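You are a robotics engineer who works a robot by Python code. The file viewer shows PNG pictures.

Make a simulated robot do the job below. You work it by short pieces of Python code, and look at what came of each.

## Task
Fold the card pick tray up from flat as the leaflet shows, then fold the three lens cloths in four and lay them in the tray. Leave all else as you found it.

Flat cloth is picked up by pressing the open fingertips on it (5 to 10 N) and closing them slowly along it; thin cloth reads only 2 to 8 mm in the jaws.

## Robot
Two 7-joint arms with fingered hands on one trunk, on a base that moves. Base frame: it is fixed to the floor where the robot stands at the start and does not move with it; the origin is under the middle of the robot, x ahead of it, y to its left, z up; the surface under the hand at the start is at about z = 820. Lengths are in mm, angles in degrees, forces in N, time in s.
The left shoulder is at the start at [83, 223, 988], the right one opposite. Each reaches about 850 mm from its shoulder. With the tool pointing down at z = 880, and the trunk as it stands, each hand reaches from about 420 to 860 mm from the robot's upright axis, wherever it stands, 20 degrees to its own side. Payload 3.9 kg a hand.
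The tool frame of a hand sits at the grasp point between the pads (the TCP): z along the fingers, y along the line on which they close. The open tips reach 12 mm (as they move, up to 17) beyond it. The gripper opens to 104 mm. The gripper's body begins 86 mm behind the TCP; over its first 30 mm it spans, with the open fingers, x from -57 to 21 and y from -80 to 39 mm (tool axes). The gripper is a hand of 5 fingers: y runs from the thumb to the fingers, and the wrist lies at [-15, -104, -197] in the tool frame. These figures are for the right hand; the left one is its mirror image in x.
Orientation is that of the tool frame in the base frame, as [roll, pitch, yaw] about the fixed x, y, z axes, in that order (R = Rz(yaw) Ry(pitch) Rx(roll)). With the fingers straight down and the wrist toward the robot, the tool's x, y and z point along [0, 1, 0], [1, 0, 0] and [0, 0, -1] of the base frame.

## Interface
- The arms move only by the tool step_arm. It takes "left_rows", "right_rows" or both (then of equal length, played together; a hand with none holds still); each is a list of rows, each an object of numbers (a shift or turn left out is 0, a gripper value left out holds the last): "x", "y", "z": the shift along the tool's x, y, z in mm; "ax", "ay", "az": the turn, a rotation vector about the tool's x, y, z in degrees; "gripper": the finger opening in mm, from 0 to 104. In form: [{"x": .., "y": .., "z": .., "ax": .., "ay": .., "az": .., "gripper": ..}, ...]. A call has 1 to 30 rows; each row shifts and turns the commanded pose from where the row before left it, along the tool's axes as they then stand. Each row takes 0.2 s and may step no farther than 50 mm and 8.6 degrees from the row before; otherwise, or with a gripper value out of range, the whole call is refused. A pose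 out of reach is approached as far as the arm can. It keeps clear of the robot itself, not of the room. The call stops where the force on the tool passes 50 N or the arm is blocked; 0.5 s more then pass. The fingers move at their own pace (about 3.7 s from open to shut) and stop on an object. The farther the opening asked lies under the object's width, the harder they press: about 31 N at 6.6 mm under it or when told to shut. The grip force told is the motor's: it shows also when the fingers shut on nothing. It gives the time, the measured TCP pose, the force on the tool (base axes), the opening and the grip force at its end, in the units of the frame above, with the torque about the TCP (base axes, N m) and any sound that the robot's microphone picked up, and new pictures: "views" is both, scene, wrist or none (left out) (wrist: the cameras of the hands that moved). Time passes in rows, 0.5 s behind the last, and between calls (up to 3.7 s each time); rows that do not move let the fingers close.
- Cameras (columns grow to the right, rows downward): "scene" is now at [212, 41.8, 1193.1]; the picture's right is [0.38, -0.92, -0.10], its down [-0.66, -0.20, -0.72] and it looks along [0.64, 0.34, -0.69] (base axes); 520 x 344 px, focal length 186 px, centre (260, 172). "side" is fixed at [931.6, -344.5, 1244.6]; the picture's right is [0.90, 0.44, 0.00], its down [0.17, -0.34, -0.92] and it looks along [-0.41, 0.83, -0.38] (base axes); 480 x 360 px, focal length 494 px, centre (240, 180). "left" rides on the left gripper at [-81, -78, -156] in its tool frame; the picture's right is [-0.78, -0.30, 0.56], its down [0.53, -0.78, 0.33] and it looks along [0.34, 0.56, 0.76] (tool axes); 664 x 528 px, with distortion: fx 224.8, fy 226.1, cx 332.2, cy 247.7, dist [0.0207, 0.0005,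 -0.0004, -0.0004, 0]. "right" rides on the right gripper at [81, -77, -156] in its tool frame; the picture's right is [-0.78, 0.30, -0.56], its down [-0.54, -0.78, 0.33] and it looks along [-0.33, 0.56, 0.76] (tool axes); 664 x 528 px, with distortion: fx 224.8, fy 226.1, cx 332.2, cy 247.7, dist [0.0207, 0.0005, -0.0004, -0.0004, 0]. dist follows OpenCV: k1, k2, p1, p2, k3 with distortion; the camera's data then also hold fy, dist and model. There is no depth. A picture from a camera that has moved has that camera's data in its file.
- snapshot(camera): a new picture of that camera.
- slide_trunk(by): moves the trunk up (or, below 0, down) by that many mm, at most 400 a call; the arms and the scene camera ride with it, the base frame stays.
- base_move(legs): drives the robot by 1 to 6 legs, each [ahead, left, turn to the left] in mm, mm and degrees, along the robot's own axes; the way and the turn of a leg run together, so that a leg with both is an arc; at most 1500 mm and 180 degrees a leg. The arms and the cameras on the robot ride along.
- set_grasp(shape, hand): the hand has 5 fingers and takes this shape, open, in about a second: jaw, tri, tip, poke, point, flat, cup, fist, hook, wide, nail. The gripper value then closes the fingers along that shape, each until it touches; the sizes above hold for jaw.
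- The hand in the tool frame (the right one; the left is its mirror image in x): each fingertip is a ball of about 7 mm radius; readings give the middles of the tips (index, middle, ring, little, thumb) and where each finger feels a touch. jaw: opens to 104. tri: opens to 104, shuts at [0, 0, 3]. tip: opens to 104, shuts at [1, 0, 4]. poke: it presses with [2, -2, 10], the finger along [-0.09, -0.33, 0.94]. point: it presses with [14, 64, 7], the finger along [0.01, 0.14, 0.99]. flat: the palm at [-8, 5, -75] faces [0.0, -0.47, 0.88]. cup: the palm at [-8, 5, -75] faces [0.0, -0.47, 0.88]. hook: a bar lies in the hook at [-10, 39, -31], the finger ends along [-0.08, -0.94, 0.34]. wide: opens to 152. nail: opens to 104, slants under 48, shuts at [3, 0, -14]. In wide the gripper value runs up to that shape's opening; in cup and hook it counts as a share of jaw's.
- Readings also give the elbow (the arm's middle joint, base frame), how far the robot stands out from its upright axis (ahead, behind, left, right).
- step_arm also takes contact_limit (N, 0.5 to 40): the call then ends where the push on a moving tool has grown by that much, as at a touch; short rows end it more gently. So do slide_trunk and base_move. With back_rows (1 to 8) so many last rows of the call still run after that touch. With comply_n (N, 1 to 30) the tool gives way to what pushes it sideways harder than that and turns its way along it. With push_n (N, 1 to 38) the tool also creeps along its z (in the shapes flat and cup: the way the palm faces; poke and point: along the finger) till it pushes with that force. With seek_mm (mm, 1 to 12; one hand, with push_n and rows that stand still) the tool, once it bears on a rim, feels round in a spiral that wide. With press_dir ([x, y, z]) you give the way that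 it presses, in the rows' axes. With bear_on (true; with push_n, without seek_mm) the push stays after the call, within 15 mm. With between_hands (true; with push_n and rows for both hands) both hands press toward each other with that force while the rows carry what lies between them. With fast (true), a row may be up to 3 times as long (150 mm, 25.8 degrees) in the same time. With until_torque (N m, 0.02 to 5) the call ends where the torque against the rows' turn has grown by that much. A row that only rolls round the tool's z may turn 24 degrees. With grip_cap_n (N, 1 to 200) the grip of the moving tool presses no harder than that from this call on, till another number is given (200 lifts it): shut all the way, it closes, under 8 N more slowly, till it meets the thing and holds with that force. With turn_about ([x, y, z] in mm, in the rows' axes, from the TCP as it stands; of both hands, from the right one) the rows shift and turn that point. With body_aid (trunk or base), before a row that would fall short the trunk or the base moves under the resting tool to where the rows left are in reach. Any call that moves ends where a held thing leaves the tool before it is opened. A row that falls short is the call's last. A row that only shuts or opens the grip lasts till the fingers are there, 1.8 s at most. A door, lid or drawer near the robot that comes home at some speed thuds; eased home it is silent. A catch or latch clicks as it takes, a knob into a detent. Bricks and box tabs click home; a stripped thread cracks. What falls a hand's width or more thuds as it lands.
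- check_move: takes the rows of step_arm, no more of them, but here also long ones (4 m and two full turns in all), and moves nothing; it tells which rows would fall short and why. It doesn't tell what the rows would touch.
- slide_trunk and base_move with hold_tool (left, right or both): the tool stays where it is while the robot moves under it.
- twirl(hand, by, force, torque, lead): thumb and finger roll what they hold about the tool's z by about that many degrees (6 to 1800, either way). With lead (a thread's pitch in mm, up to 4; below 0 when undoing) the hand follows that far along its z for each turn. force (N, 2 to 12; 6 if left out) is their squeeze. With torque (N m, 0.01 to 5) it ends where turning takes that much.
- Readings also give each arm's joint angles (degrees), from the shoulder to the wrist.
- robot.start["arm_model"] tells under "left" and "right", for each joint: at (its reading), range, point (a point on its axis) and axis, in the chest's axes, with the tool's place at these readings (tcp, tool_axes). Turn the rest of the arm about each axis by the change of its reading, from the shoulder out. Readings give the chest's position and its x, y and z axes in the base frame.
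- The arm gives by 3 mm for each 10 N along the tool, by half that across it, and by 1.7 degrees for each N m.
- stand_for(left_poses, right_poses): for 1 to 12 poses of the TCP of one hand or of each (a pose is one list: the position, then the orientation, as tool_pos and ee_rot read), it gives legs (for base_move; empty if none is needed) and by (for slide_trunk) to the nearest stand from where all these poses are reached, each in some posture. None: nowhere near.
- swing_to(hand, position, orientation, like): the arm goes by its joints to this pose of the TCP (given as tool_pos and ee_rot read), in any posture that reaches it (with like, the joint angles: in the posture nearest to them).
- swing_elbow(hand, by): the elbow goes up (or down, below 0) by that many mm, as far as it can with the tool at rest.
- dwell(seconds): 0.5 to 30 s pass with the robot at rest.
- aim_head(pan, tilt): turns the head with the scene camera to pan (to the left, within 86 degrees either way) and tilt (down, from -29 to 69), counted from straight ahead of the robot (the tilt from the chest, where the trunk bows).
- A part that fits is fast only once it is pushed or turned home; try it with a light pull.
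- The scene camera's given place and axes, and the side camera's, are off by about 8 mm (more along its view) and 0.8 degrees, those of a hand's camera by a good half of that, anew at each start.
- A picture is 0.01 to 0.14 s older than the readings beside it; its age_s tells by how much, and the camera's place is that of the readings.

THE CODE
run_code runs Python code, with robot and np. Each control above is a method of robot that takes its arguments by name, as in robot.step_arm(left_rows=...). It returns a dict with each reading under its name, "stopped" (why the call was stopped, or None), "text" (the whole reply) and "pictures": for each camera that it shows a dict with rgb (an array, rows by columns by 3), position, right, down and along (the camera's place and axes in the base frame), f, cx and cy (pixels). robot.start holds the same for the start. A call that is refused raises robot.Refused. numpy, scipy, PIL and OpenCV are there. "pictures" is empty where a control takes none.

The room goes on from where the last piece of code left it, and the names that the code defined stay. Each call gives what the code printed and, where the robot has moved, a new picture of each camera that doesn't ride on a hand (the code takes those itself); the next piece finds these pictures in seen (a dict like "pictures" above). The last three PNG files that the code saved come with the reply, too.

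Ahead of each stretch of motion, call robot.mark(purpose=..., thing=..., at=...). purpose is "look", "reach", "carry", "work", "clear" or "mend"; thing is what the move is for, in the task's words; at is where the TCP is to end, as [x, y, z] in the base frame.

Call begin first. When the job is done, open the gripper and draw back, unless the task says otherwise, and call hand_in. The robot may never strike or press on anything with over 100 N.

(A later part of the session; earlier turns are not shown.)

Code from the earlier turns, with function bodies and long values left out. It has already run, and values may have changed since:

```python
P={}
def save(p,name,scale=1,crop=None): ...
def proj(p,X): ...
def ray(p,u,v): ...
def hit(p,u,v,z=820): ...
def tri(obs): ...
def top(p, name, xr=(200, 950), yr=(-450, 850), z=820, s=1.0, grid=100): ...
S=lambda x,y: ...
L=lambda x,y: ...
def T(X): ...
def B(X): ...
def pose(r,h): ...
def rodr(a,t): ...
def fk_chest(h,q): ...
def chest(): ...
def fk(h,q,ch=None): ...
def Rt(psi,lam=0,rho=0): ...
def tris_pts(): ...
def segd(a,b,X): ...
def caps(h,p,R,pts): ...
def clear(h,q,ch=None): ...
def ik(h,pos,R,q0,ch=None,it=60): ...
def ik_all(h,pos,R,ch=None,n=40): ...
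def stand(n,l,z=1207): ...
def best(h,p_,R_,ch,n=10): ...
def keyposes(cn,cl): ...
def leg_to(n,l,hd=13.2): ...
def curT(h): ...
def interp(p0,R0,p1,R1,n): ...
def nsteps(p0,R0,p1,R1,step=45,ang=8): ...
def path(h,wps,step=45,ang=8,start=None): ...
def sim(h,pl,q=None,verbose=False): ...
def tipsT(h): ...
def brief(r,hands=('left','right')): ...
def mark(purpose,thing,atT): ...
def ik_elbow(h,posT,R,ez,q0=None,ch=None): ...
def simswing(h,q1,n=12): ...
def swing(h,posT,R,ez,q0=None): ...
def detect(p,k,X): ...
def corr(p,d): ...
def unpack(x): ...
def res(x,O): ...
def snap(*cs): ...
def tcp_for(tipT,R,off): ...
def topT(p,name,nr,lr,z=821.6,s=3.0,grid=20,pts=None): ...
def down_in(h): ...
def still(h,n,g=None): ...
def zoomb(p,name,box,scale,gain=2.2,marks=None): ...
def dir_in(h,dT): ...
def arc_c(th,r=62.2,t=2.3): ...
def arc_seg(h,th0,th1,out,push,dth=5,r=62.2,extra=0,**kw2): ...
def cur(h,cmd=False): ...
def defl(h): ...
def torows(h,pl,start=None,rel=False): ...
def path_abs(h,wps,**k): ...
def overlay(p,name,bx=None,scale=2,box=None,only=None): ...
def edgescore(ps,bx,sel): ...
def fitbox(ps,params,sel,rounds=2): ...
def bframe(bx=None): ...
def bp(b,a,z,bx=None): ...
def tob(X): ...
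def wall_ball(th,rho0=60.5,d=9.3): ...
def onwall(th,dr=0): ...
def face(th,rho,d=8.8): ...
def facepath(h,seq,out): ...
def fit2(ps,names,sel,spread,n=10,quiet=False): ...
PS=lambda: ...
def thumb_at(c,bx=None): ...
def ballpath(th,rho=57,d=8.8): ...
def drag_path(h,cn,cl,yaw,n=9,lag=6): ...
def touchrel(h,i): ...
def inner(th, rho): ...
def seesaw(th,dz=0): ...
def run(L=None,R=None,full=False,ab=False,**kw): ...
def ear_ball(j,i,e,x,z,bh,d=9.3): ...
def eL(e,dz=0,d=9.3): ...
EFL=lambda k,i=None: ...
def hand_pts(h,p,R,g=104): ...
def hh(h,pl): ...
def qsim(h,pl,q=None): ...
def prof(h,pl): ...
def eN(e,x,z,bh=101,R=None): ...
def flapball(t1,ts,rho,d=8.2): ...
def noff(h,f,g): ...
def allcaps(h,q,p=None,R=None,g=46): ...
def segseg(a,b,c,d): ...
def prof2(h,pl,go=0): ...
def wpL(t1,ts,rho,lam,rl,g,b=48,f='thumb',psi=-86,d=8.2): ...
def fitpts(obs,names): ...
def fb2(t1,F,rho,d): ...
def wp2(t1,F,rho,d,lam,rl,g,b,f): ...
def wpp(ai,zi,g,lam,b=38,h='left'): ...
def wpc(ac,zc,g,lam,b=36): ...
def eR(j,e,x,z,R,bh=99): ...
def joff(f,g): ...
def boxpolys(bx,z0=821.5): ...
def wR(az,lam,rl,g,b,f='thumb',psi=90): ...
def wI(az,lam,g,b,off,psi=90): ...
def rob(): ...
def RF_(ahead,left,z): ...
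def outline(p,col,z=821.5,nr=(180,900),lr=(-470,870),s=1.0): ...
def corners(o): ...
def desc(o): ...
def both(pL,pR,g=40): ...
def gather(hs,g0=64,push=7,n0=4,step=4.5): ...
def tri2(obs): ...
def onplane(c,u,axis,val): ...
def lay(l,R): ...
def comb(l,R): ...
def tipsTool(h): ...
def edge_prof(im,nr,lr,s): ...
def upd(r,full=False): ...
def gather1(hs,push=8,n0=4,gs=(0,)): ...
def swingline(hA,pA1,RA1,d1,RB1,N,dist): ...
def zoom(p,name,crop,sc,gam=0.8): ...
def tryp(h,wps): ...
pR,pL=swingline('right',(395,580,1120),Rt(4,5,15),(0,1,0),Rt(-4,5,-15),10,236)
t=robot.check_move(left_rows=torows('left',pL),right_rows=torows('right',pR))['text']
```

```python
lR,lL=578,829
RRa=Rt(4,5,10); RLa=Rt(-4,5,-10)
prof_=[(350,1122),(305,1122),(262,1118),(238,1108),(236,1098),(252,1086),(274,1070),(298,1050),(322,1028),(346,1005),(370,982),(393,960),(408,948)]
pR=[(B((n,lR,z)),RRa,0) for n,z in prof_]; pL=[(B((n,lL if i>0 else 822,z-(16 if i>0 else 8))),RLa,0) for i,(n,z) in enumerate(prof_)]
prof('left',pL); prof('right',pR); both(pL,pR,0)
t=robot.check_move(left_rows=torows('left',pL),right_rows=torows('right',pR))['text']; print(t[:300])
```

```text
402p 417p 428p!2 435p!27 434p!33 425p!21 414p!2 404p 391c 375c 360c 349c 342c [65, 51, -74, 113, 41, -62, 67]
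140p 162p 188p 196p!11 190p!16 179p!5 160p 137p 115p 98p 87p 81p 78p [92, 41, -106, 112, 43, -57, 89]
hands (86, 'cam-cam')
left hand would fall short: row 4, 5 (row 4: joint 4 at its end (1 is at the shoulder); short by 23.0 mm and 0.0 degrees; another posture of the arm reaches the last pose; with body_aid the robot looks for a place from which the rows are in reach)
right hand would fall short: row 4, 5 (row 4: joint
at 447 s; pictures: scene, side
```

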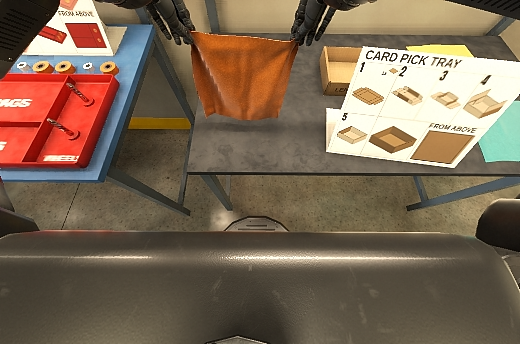

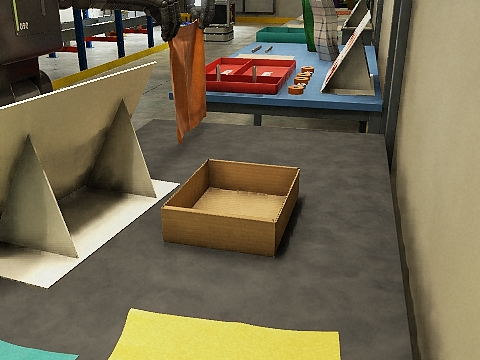

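```python
RRa=Rt(4,3,6); RLa=Rt(-4,3,-6)
prof_=[(355,1122),(315,1120),(288,1112),(282,1100),(297,1086),(319,1070),(343,1050),(367,1028),(391,1005),(415,982),(438,960),(453,948)]
pR=[(B((n,lR,z)),RRa if i>0 else Rt(4,4,10),0) for i,(n,z) in enumerate(prof_)]; pL=[(B((n,lL if i>0 else 822,z-(16 if i>0 else 8))),RLa if i>0 else Rt(-4,4,-10),0) for i,(n,z) in enumerate(prof_)]
prof('left',pL); q=prof('right',pR); both(pL,pR,0)
t=robot.check_move(left_rows=torows('left',pL),right_rows=torows('right',pR))['text']; print(t[:300])
if t.startswith('every') and clear('right',q)[0]>35:
    mark('mend','orange lens cloth',(453,578,948))
    r=run(L=pL,R=pR); snap('left','right','side','scene')
    topT(P['right'],'a.png',(220,480),(530,880),z=822.5,s=3); topT(P['left'],'b.png',(220,480),(530,880),z=822.5,s=3); zoom(P['scene'],'c.png',(170,50,325,185),6,0.7)
```

```text
401p 409p 414p 413p 406p 393c 376c 361c 347c 335c 326c 322c [66, 44, -71, 102, 43, -65, 58]
137p 159p 171p 169p 154p 135p 116p 101p 92p 88p 79w 74w [94, 35, -106, 100, 50, -56, 80]
hands (67, 'cam-cam')
every row is in reach
left fingertips at the last pose, as now bent (base frame): [[261.0, 903.0, 927.0], [253.0, 920.0, 926.0], [246.0, 937.0, 928.0], [246.0, 954.0, 940.0], [253.0, 908.0, 930.0]]
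right fingertips at the last pose, as now bent (base frame): [[314.0, 677.0, 944.0], [317.0, 658.0, 94
t 450.2 stopped: None {}
  left TCP [451.4 826.9 932.2] F [ 0.5 -2.5  0. ] w 0.0 gf 31.1 idx [-192.9  533.4  105.6] thumb [-200.5  540.1  109.7] touch [] q [66, 44, -72, 102, 44, -65, 58] clr (321, 'cam')
  right TCP [452.8 580.1 949.4] F [-0.   3.  -0.2] w 0.0 gf 31.1 idx [-184.1  305.3  124.4] thumb [-183.8  296.6  129.6] touch [] q [93, 35, -105, 101, 50, -56, 80] clr (76, 'wrist')
at 450 s; pictures: scene, side, a.png, b.png, c.png
```

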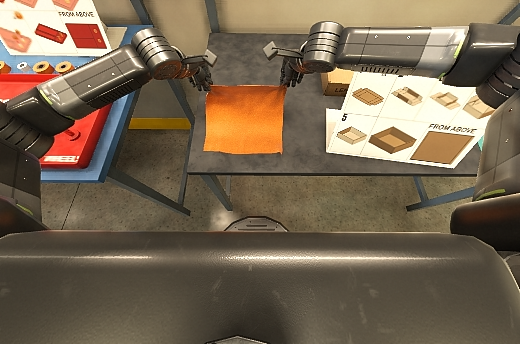

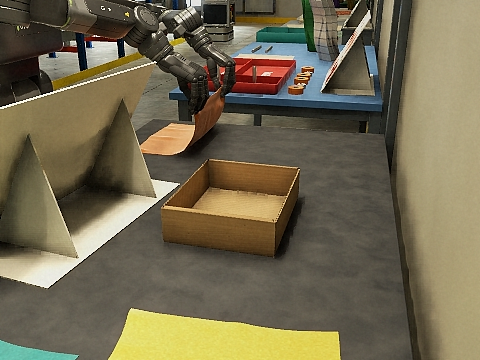

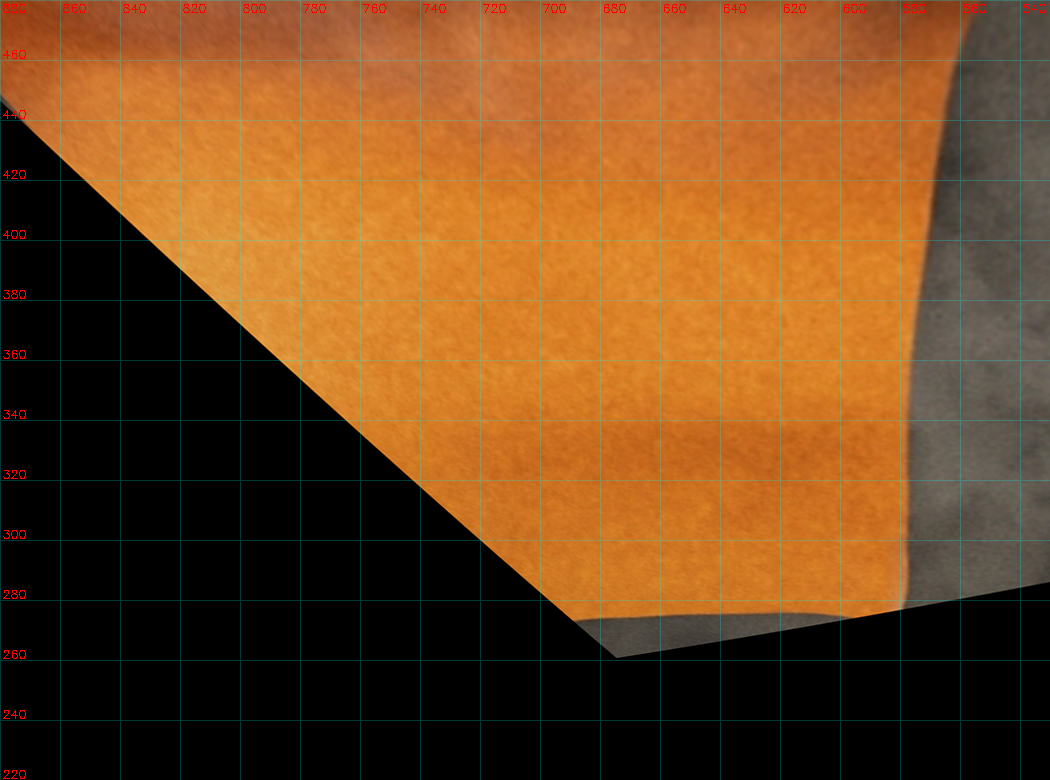

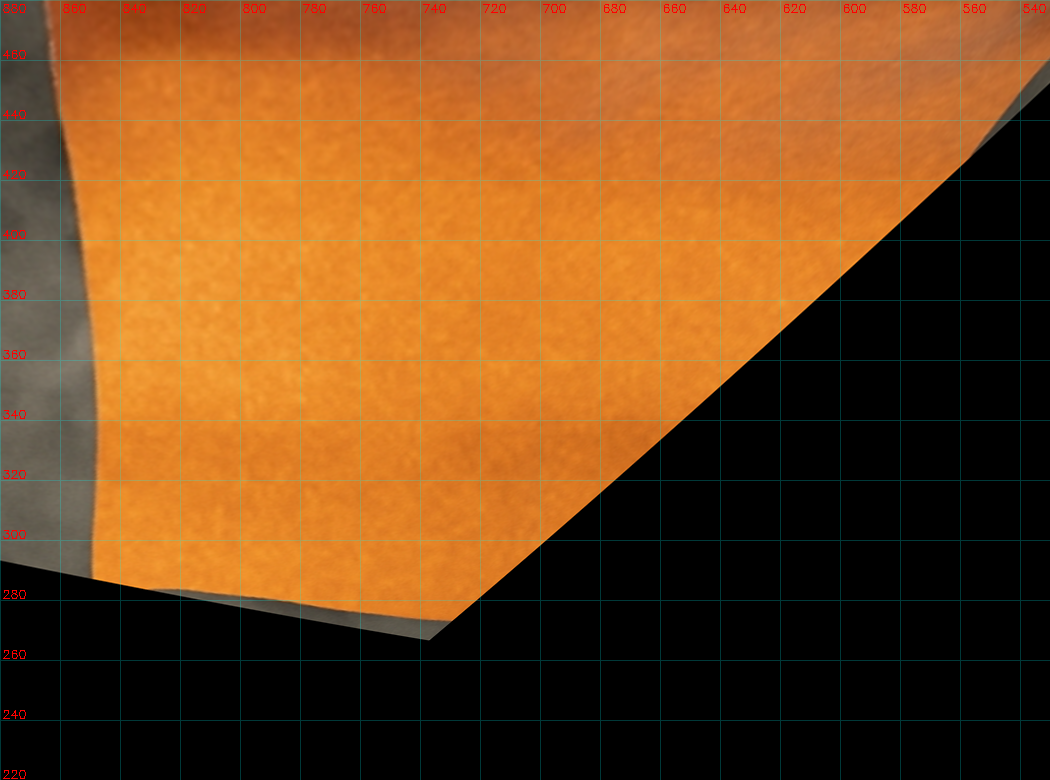

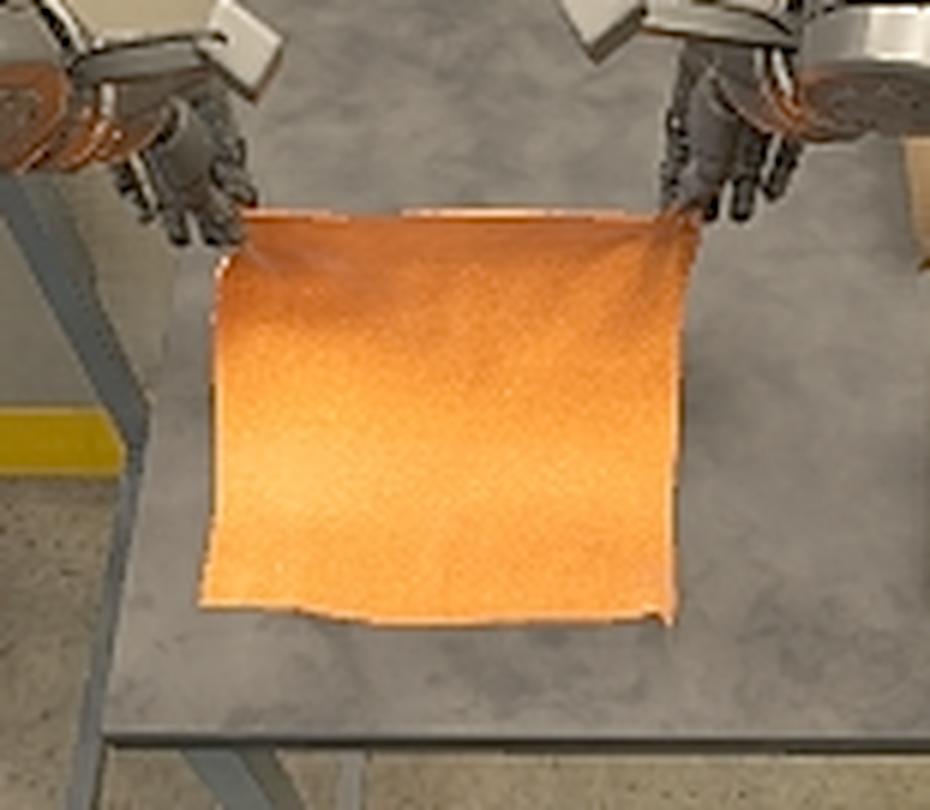

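```python
aR=[(422,951),(388,944),(354,928),(326,904),(307,879),(297,860)]; aL=[(424,934),(395,928),(367,915),(343,896),(328,876),(320,860)]
pR=[(B((n,583+i*0.8,z)),Rt(2,8+5.4*i,6),0) for i,(n,z) in enumerate(aR)]; pL=[(B((n,827+i*0.8,z)),Rt(-2,8+5.4*i,-6),0) for i,(n,z) in enumerate(aL)]
prof('left',pL); q=prof('right',pR); both(pL,pR,0)
t=robot.check_move(left_rows=torows('left',pL),right_rows=torows('right',pR))['text']; print(t[:300])
if t.startswith('every'):
    mark('mend','orange lens cloth',(297,587,860))
    r=run(L=pL,R=pR); snap('left','right','side','scene')
    zoom(P['right'],'a.png',(0,60,420,440),2.8); zoom(P['left'],'b.png',(244,60,664,440),2.8); zoom(P['side'],'c.png',(120,80,240,175),8,0.7)
```

```text
324c 332c 339c 344c 345c 344c [31, 55, -80, 127, -36, -64, 99]
90p 92p 94p 98p 99p 100p [67, 35, -123, 127, -27, -93, 118]
hands (54, 'cam-cam')
every row is in reach
left fingertips at the last pose, as now bent (base frame): [[134.0, 877.0, 860.0], [127.0, 894.0, 856.0], [119.0, 911.0, 856.0], [111.0, 927.0, 867.0], [125.0, 882.0, 859.0]]
right fingertips at the last pose, as now bent (base frame): [[162.0, 648.0, 858.0], [166.0, 629.0, 85
t 452.1 stopped: None {}
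  left TCP [320.2 832.3 860.2] F [-0.1 -2.5 -1. ] w 0.0 gf 30.9 idx [-322.4  533.7   38.7] thumb [-331.2  540.    38. ] touch [] q [31, 55, -79, 126, -36, -65, 98] clr (344, 'cam')
  right TCP [297.8 585.4 859.4] F [0.1 2.6 0.4] w 0.0 gf 30.7 idx [-337.8  303.8   38.1] thumb [-340.5  294.9   42.2] touch [] q [67, 35, -123, 126, -27, -93, 118] clr (98, 'palm')
at 452 s; pictures: scene, side, a.png, b.png, c.png
```

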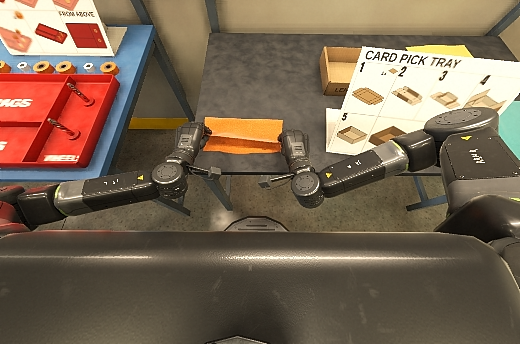

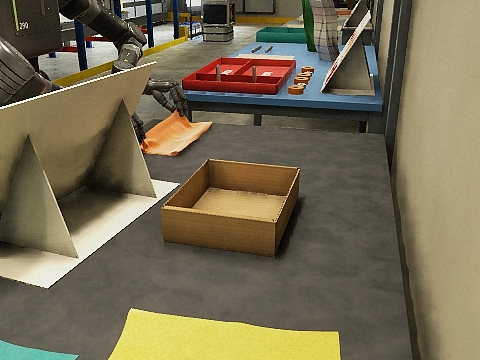

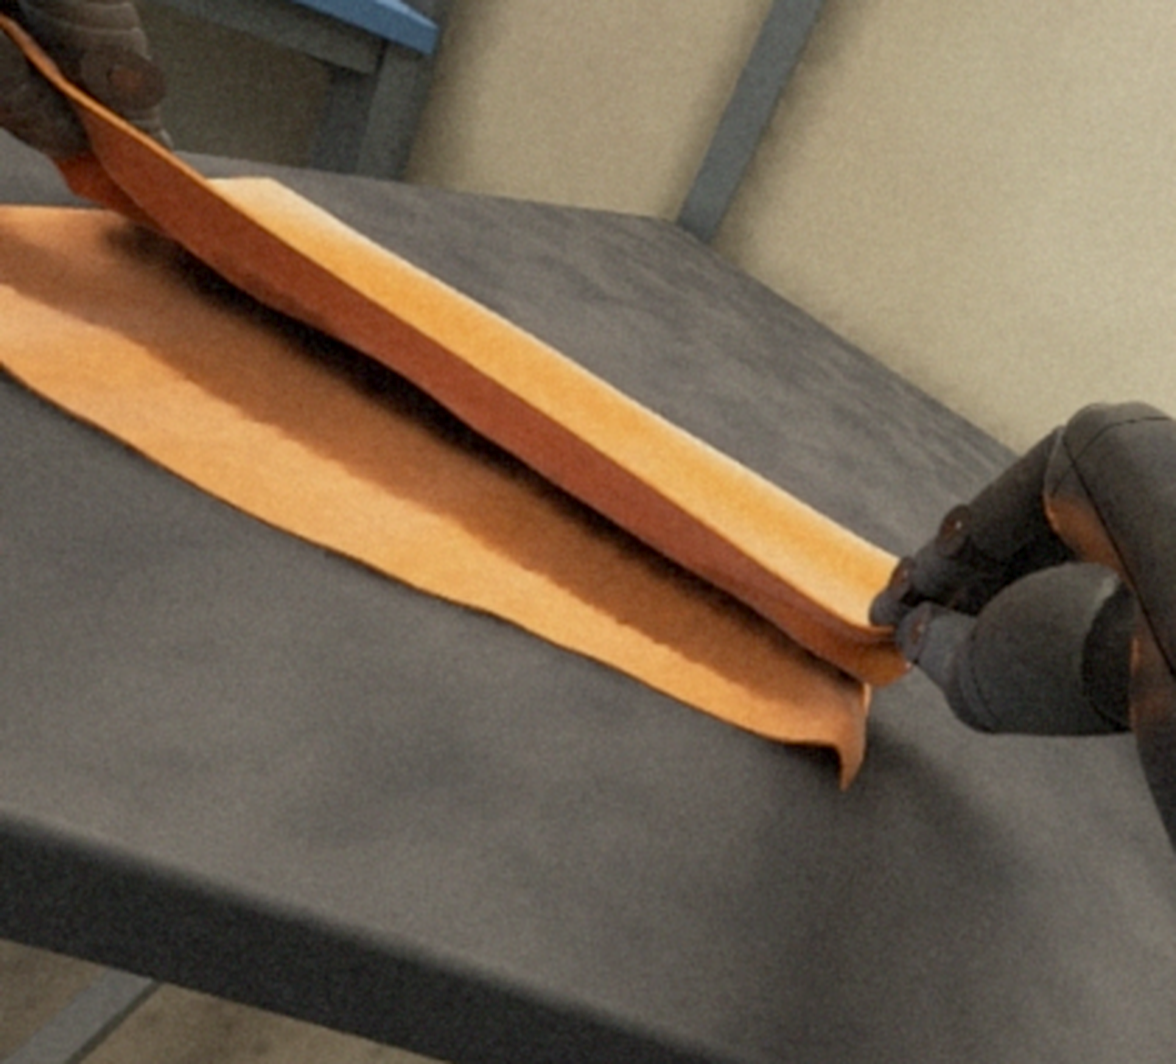

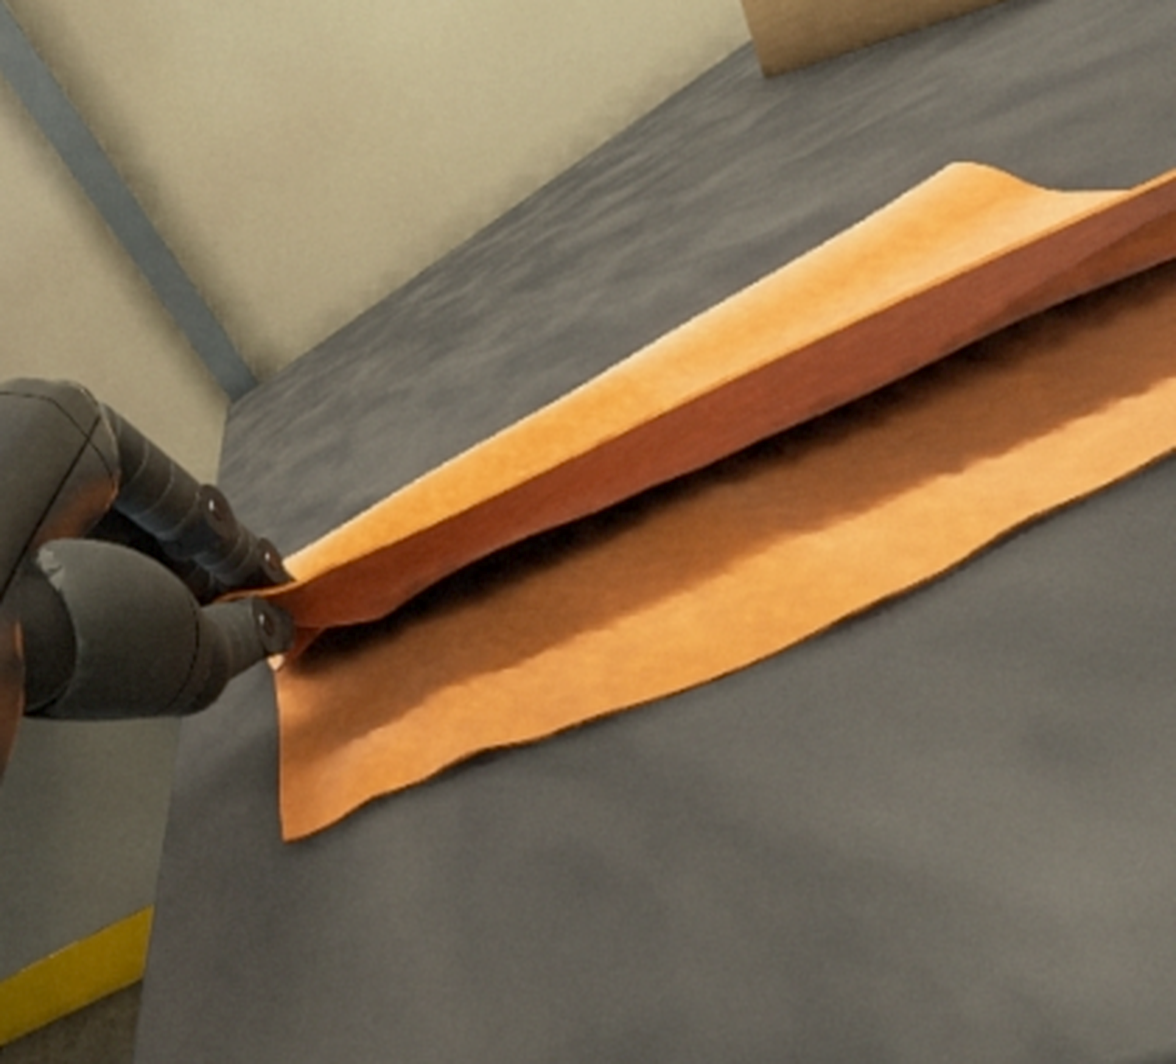

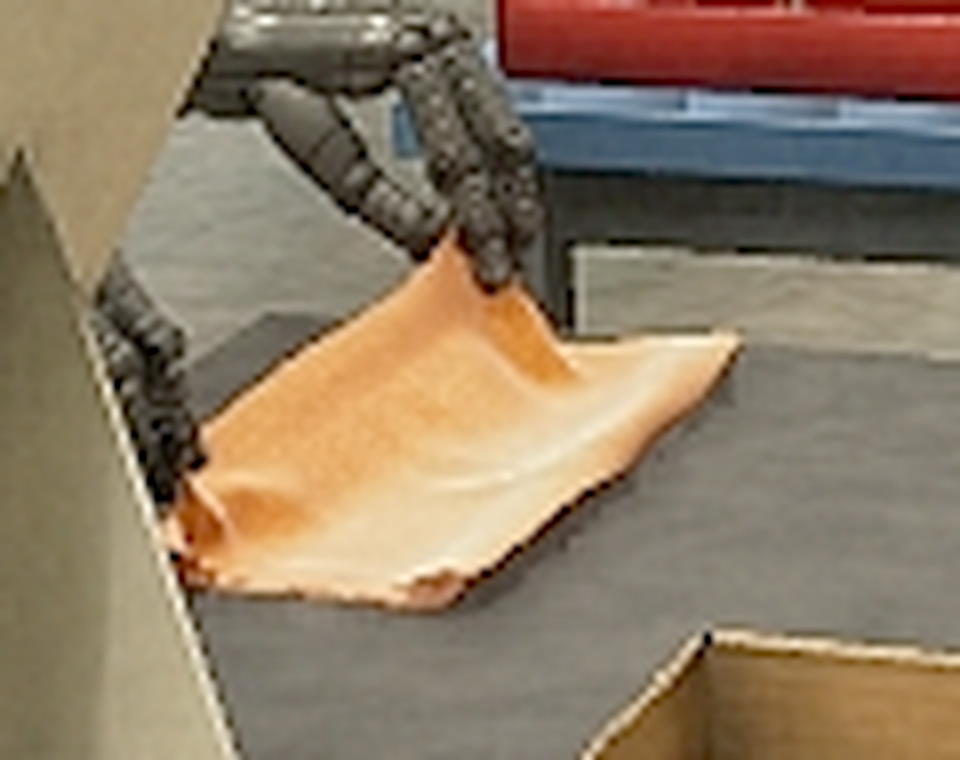

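```python
def Z(cam,crop,sc): return lambda u,v:(cam,(crop[0]+u/sc-.5,crop[1]+v/sc-.5))
zr=Z('right',(0,60),2.8); zl=Z('left',(244,60),2.8)
for f,uv in[(zl,(285,840)),(zl,(500,750)),(zl,(800,640)),(zl,(1100,485)),(zr,(300,540)),(zr,(600,662)),(zr,(790,742)),(zr,(845,790))]:
    c,q=f(*uv); print('low',T(hit(P[c],q[0],q[1],822)))
def match(ca,pts,cb,poly):
    poly=np.array(poly,float); D=np.concatenate([np.linspace(poly[i],poly[i+1],40) for i in range(len(poly)-1)])
    for a in pts:
        res=[tri2([ca(*a),cb(*b)]) for b in D]; k=int(np.argmin([sum(e) for q,e in res])); print('  ',res[k])
import cv2
print('top edge (nearly along the baseline: weak)')
print(tri2([zl(300,585),zr(75,95)]))
print('fold',T(hit(P['left'],*zl(965,163)[1],832)),T(hit(P['right'],*zr(270,178)[1],832)))
zoom(P['scene'],'a.png',(190,95,300,175),10,0.8)
topT(P['scene'],'b.png',(220,480),(530,880),z=824,s=3)
```

```text
low [285.4 849.7 822. ]
low [281.1 788.5 822. ]
low [273.8 725.1 822. ]
low [277.7 669.4 822. ]
low [269.  723.9 822. ]
low [274.2 656.2 822. ]
low [277.9 601.2 822. ]
low [270.5 581.9 822. ]
top edge (nearly along the baseline: weak)
(array([307. , 810. , 872.7]), [0.7, 0.7])
fold [406.4 569.2 832. ] [417.  860.4 832. ]
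at 452 s; pictures: a.png, b.png
```

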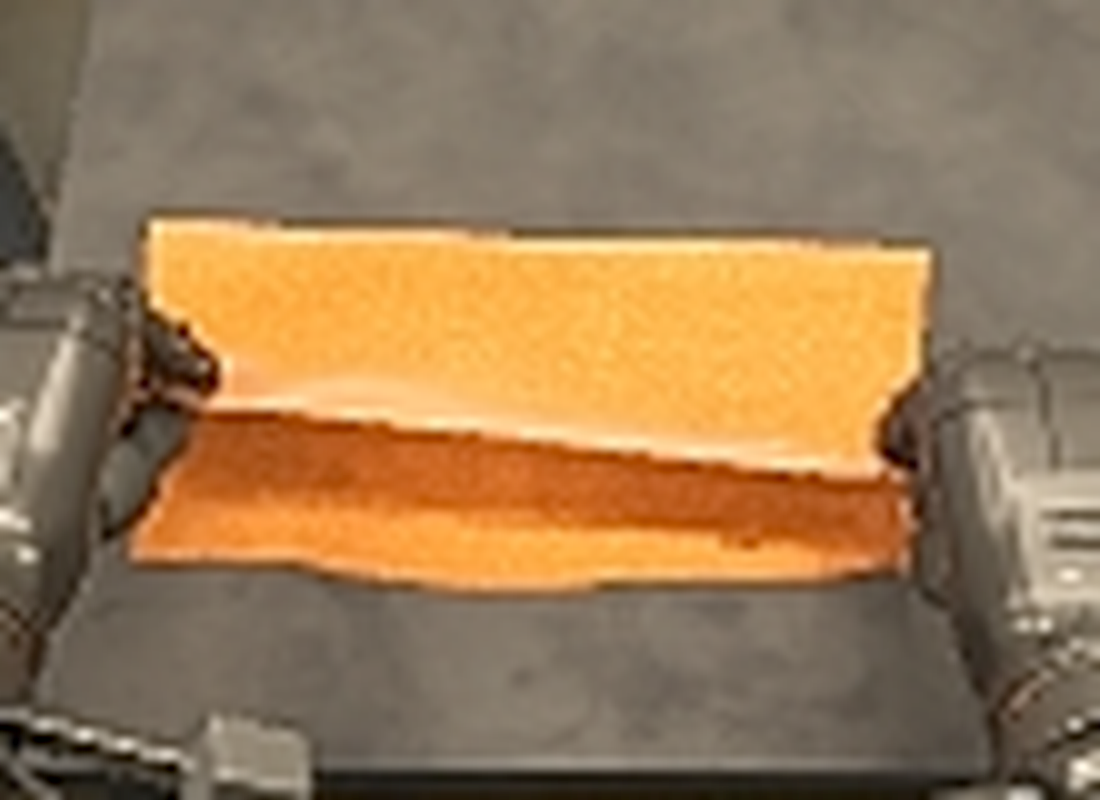

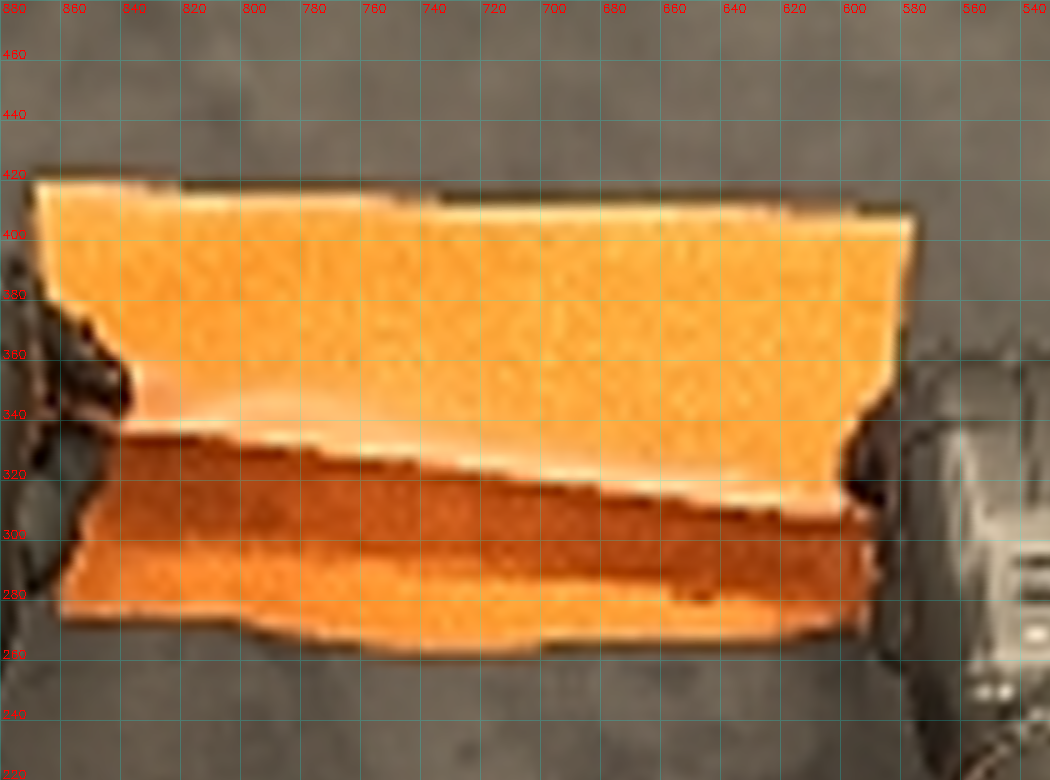

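```python
RR=Rt(2,35,6); RL=Rt(-2,35,-6)
seq=[(4,846,0),(0,839,0),(-3,845,14),(-9,849,24),(-34,856,26),(-50,885,30)]
pR=[(B((283+d,588,z)),RR,g) for d,z,g in seq]; pL=[(B((309+d,832,z)),RL,g) for d,z,g in seq]
mark('mend','orange lens cloth',(283,588,839))
r=run(L=pL[:4],R=pR[:4])
mark('clear','orange lens cloth',(250,560,960))
pR2=pR[4:]+path('right',[((245,560,960),Rt(10,22,8),40)],start=pR[-1][:2]); pL2=pL[4:]+path('left',[((290,800,950),Rt(-25,20,-4),44)],start=pL[-1][:2])
prof('left',pL2); prof('right',pR2); both(pL2,pR2,30)
r=run(L=pL2,R=pR2); snap('left','right','side','scene')
topT(P['right'],'a.png',(220,480),(530,880),z=825,s=3); topT(P['left'],'b.png',(220,480),(530,880),z=825,s=3); zoom(P['side'],'c.png',(120,80,240,175),8,0.7)
```

```text
t 454.2 stopped: None {}
  left TCP [301.1 832.  847.6] F [-0.2  0.6 -0.7] w 23.7 gf 0.0 idx [-333.6  535.1   33.5] thumb [-366.1  540.2   12.8] touch [] q [28, 55, -80, 127, -40, -65, 101] clr (348, 'cam')
  right TCP [275.2 587.9 848.4] F [0.  0.  0.3] w 23.9 gf 0.0 idx [-348.9  303.6   35.1] thumb [-381.6  295.2   13. ] touch [] q [61, 35, -121, 127, -31, -94, 115] clr (105, 'palm')
361c 378c 384p 378p 370p 362p [55, 65, -77, 140, 16, -52, 68]
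120p 140p 122p!19 86p!57 [82, 54, -114, 143, -1, -77, 104]
hands (60, 'cam-cam')
t 455.2 stopped: None {'right hand out of reach, approached as far as the arm can': 'row 3 (row 3: joint 4 at its end (1 is at the shoulder); short by 10.0 mm and 2.0 degrees)'}
  left TCP [266.7 824.  901.6] F [ 0.   0.9 -0.6] w 42.4 gf 0.2 idx [-359.5  522.3   91.3] thumb [-409.6  533.1   62.4] touch [] q [33, 62, -80, 141, -29, -66, 91] clr (384, 'palm')
  right TCP [237.7 577.3 912.5] F [-0.4 -0.1  0.3] w 37.4 gf 0.1 idx [-380.7  294.2  101.7] thumb [-426.2  280.8   75. ] touch [] q [60, 44, -113, 144, -26, -94, 104] clr (136, 'palm')
at 455 s; pictures: scene, side, a.png, b.png, c.png
```

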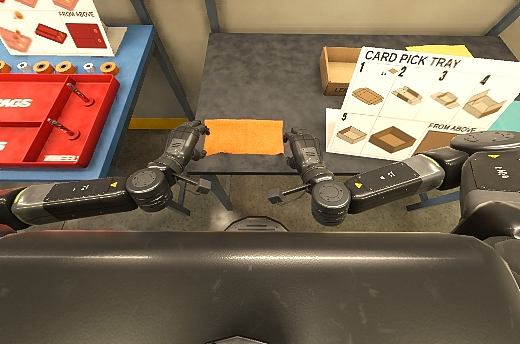

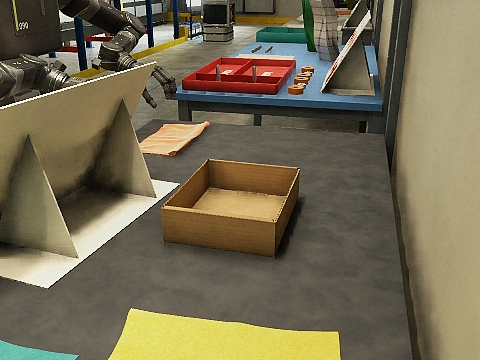

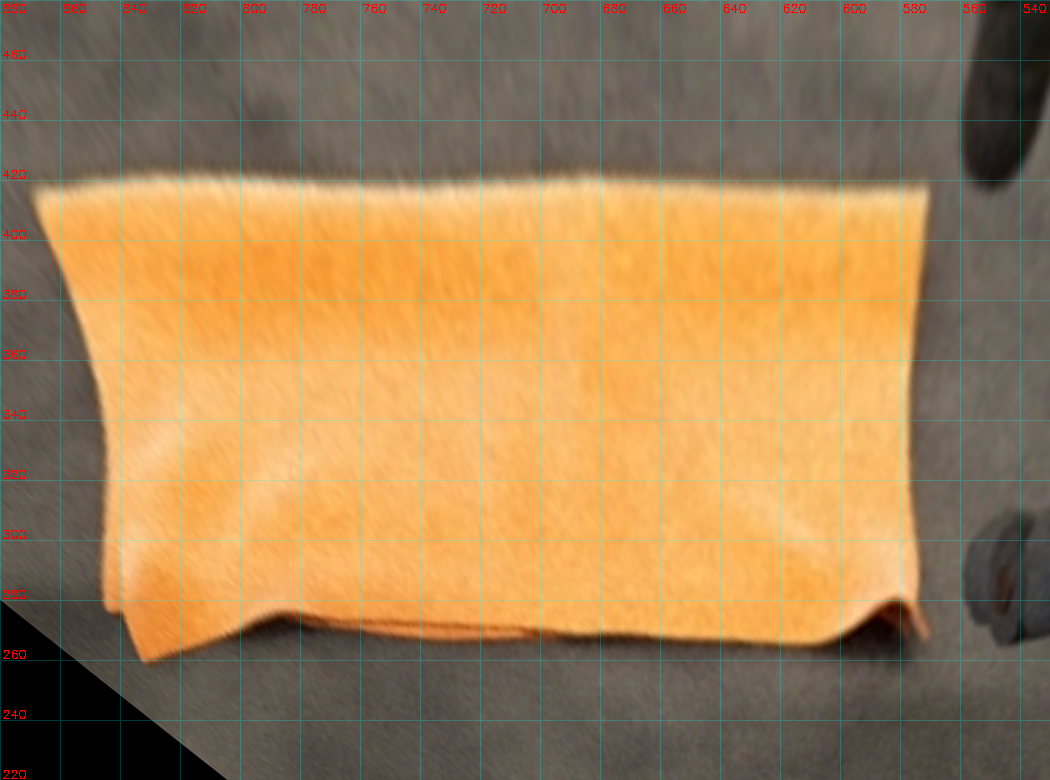

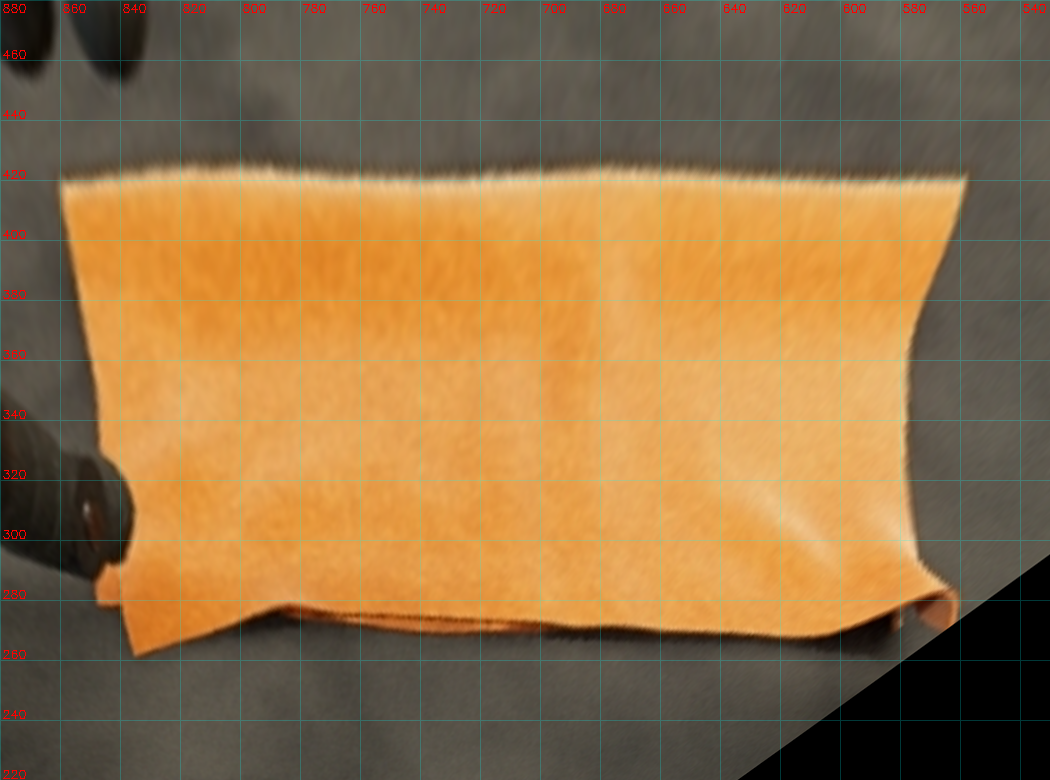

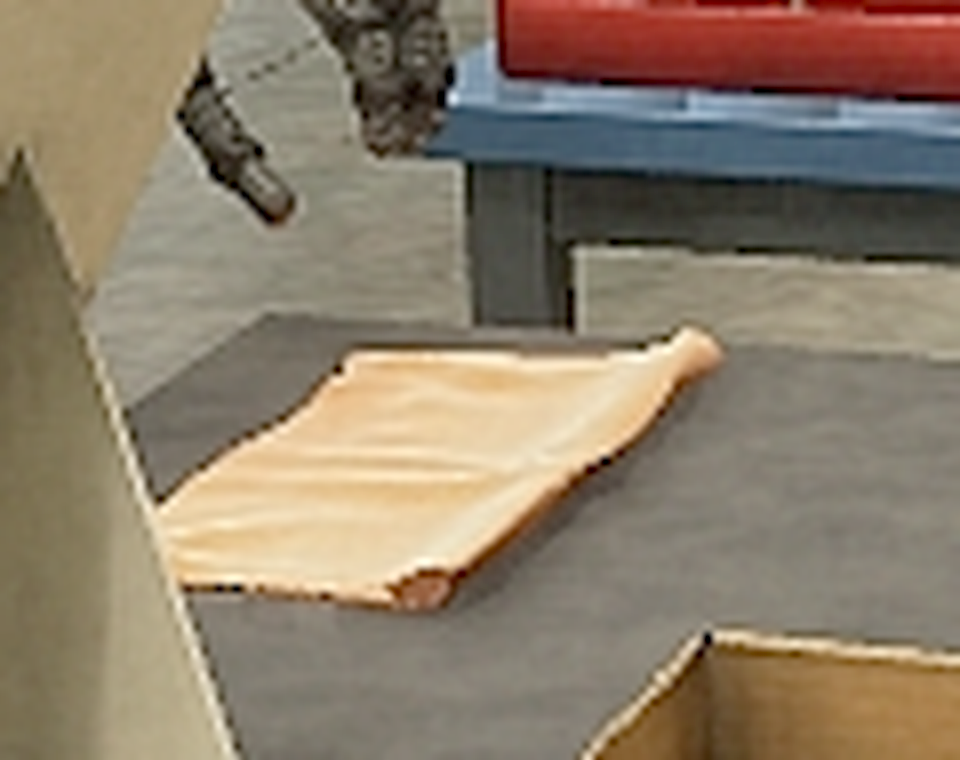

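```python
RG=Rt(-90,0,0)
wL=[((310,770,915),Rt(-45,12,-3),50),((340,716,880),Rt(-85,2,0),50),((342,713,842),RG,50,2)]
wR=[((285,555,990),Rt(15,10,8),44),((300,520,1120),Rt(25,12,12),44),((290,450,1200),Rt(30,15,15),44)]
print(tryp('left',wL)); print(tryp('right',wR))
pL=path('left',wL); pR=path('right',wR); prof('left',pL); prof('right',pR); both(pL,pR,50)
```

```text
('every row is in reach', [78, 33, -102, 90, 106, -42, -45], [197.0, 1054.0, 1141.0], 228)
('right hand would fall short: row 1, 2, 3, 4, 5, 6, 7, 8, 9, 10 (row 1: joint 4 at its end (1 is at the shoulde', [113, 80, -83, 123, 108, -58, 20], [-11.0, 126.0, 1236.0], 103)
374p 364p 353p 341p 329p 316p 303p 289p 276p 263p 249p 236p 232p 228p [78, 33, -102, 90, 106, -42, -45]
107p!26 103p!17 108p 112p 117p 123p 131p 141p 158p 178p [113, 80, -83, 123, 108, -58, 20]
hands (115, 'cam-cam')
at 455 s; pictures: scene, side
```

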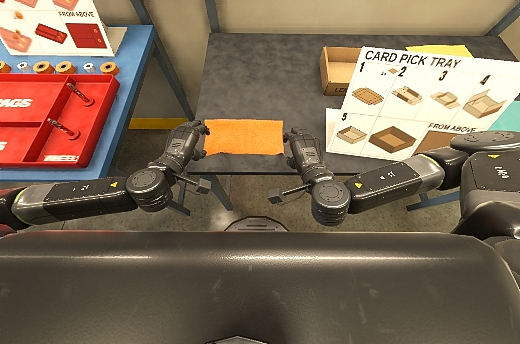

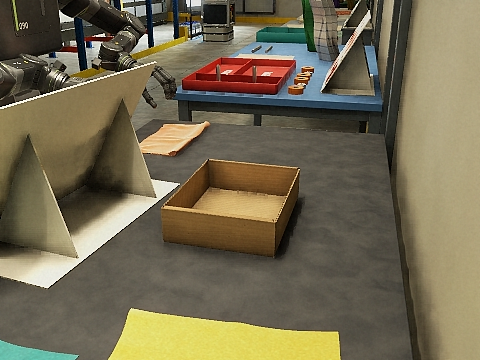

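```python
wR=[((315,580,945),Rt(8,20,8),44),((355,555,1100),Rt(20,15,12),44),((340,470,1190),Rt(30,15,15),44)]
t=tryp('right',wR); print(t)
pR=path('right',wR); prof('right',pR); both(pL,pR,50)
if t[0].startswith('every'):
    mark('reach','orange lens cloth',(342,713,842))
    r=run(L=pL,R=pR); snap('left','right','side','scene'); print(tipsT('left'),r['left_moment'],r['left_wrist_force'])
    topT(P['right'],'a.png',(220,480),(530,880),z=825,s=3); topT(P['left'],'b.png',(220,480),(530,880),z=825,s=3)
```

```text
('every row is in reach', [112, 72, -87, 116, 104, -53, 20], [32.0, 140.0, 1249.0], 101)
117p 101p 101p 102p 103p 107p 110p 124p 145p [112, 72, -87, 116, 104, -53, 20]
hands (101, 'cam-cam')
t 459.3 stopped: None {}
  left TCP [342.  713.2 842.9] F [ 0.6 -0.1  0. ] w 48.4 gf 0.0 idx [-309.6  391.7   17.1] thumb [-306.9  456.4   18.7] touch [] q [78, 34, -102, 91, 106, -42, -45] clr (228, 'palm')
  right TCP [ 339.7  469.5 1190.7] F [-0.1 -0.1 -0.2] w 42.4 gf 0.0 idx [-276.8  201.8  374.6] thumb [-321.5  166.6  357.8] touch [] q [110, 72, -84, 116, 104, -54, 21] clr (146, 'palm')
[[336.4 680.9 838.6]
 [353.4 681.6 839. ]
 [370.1 679.6 843.4]
 [385.1 679.  855. ]
 [341.9 745.4 840.2]] [-0.01, 0.08, -0.03] [0.6, 0.0, 0.0]
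at 459 s; pictures: scene, side, a.png, b.png
```

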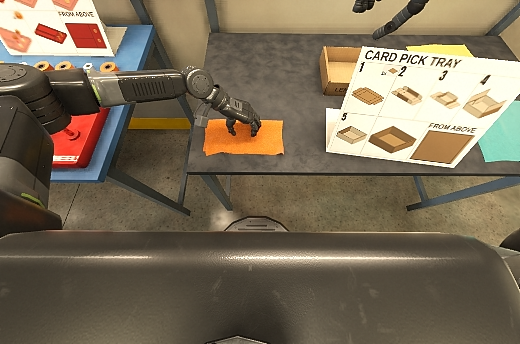

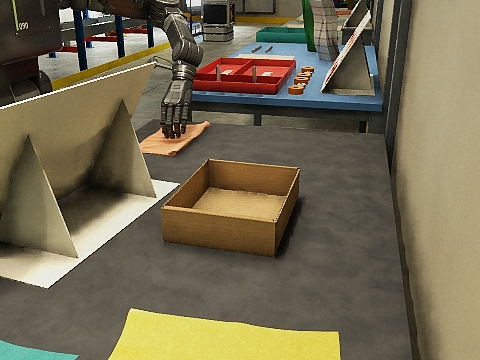

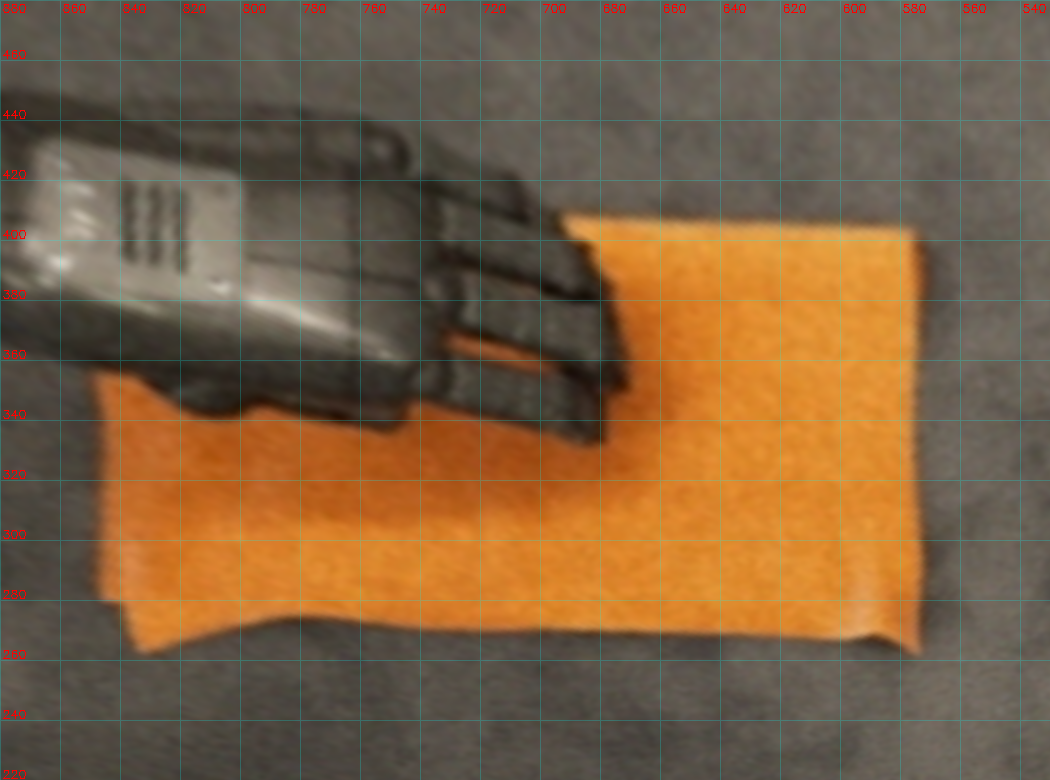

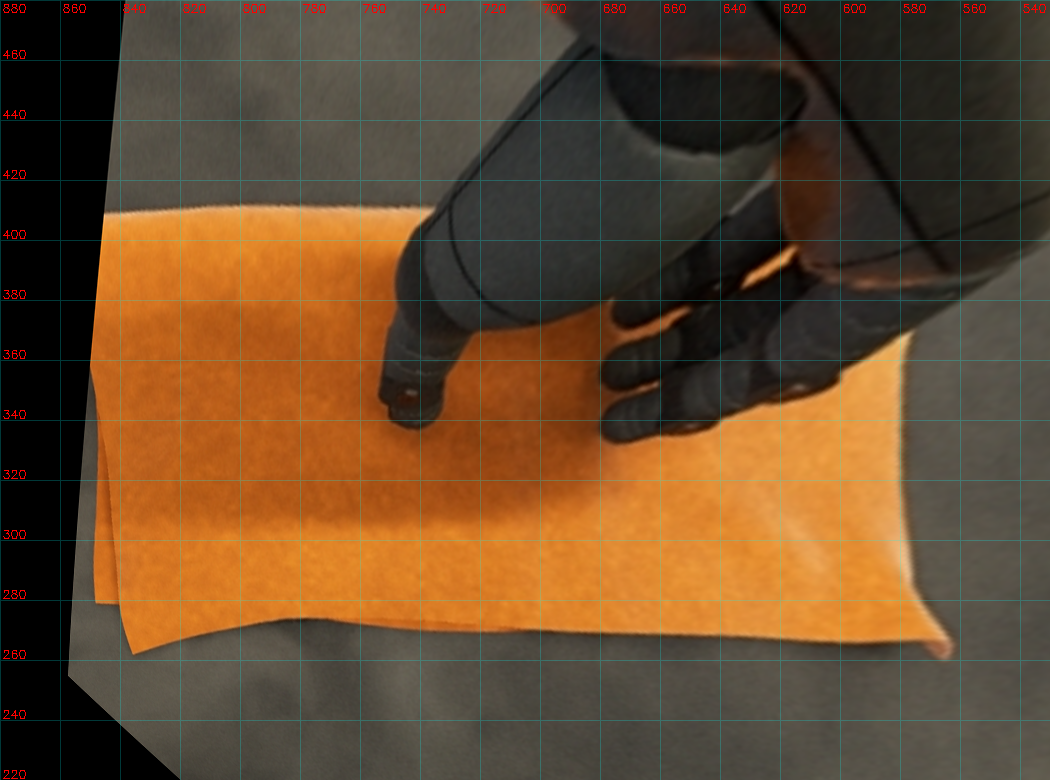

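```python
Z0={}
def zero(r,hs):
    for h in hs: Z0[h]=(np.array(r[h+'_wrist_force'],float),np.array(r[h+'_moment'],float))
def balance(r,h):
    F=np.array(r.get(h+'_mean force',r[h+'_wrist_force']),float)-Z0[h][0]; M=np.array(r[h+'_moment'],float)-Z0[h][1]; R=cur(h)[1]; Ft=R.T@F; Mt=R.T@M*1000
    # contacts about 11 mm beyond the TCP
    y=(Mt[0]+11*Ft[1])/Ft[2]; x=-(Mt[1]-11*Ft[0])/Ft[2]
    print(h,'F tool',np.round(Ft,1),'centre of load x,y',round(x,1),round(y,1)); return y
def press(hs,push=7,n=4):
    a={('L' if h=='left' else 'R'):[(cur(h)[0],cur(h)[1],None)]*n for h in hs}
    r=run(**a,push_n=push)
    for h in hs: balance(r,h); print(tipsT(h)[[0,1,4]])
    return r
zero(r,['left'])
mark('work','orange lens cloth',(342,713,834))
r=press(['left'],7,5)
```

```text
t 460.7 stopped: None {}
  left TCP [341.8 712.4 833.1] F [-0.2  0.1  7.7] w 49.4 gf 0.2 idx [-310.1  392.1    7.3] thumb [-307.   455.6    8.9] touch [] q [77, 33, -102, 90, 105, -41, -46] clr (227, 'palm')
left F tool [-0.2  0.  -2.4] centre of load x,y 11.9 -65.1
[[335.9 681.3 828.8]
 [353.2 680.7 829.3]
 [341.7 744.6 830.4]]
at 461 s; pictures: scene, side
```

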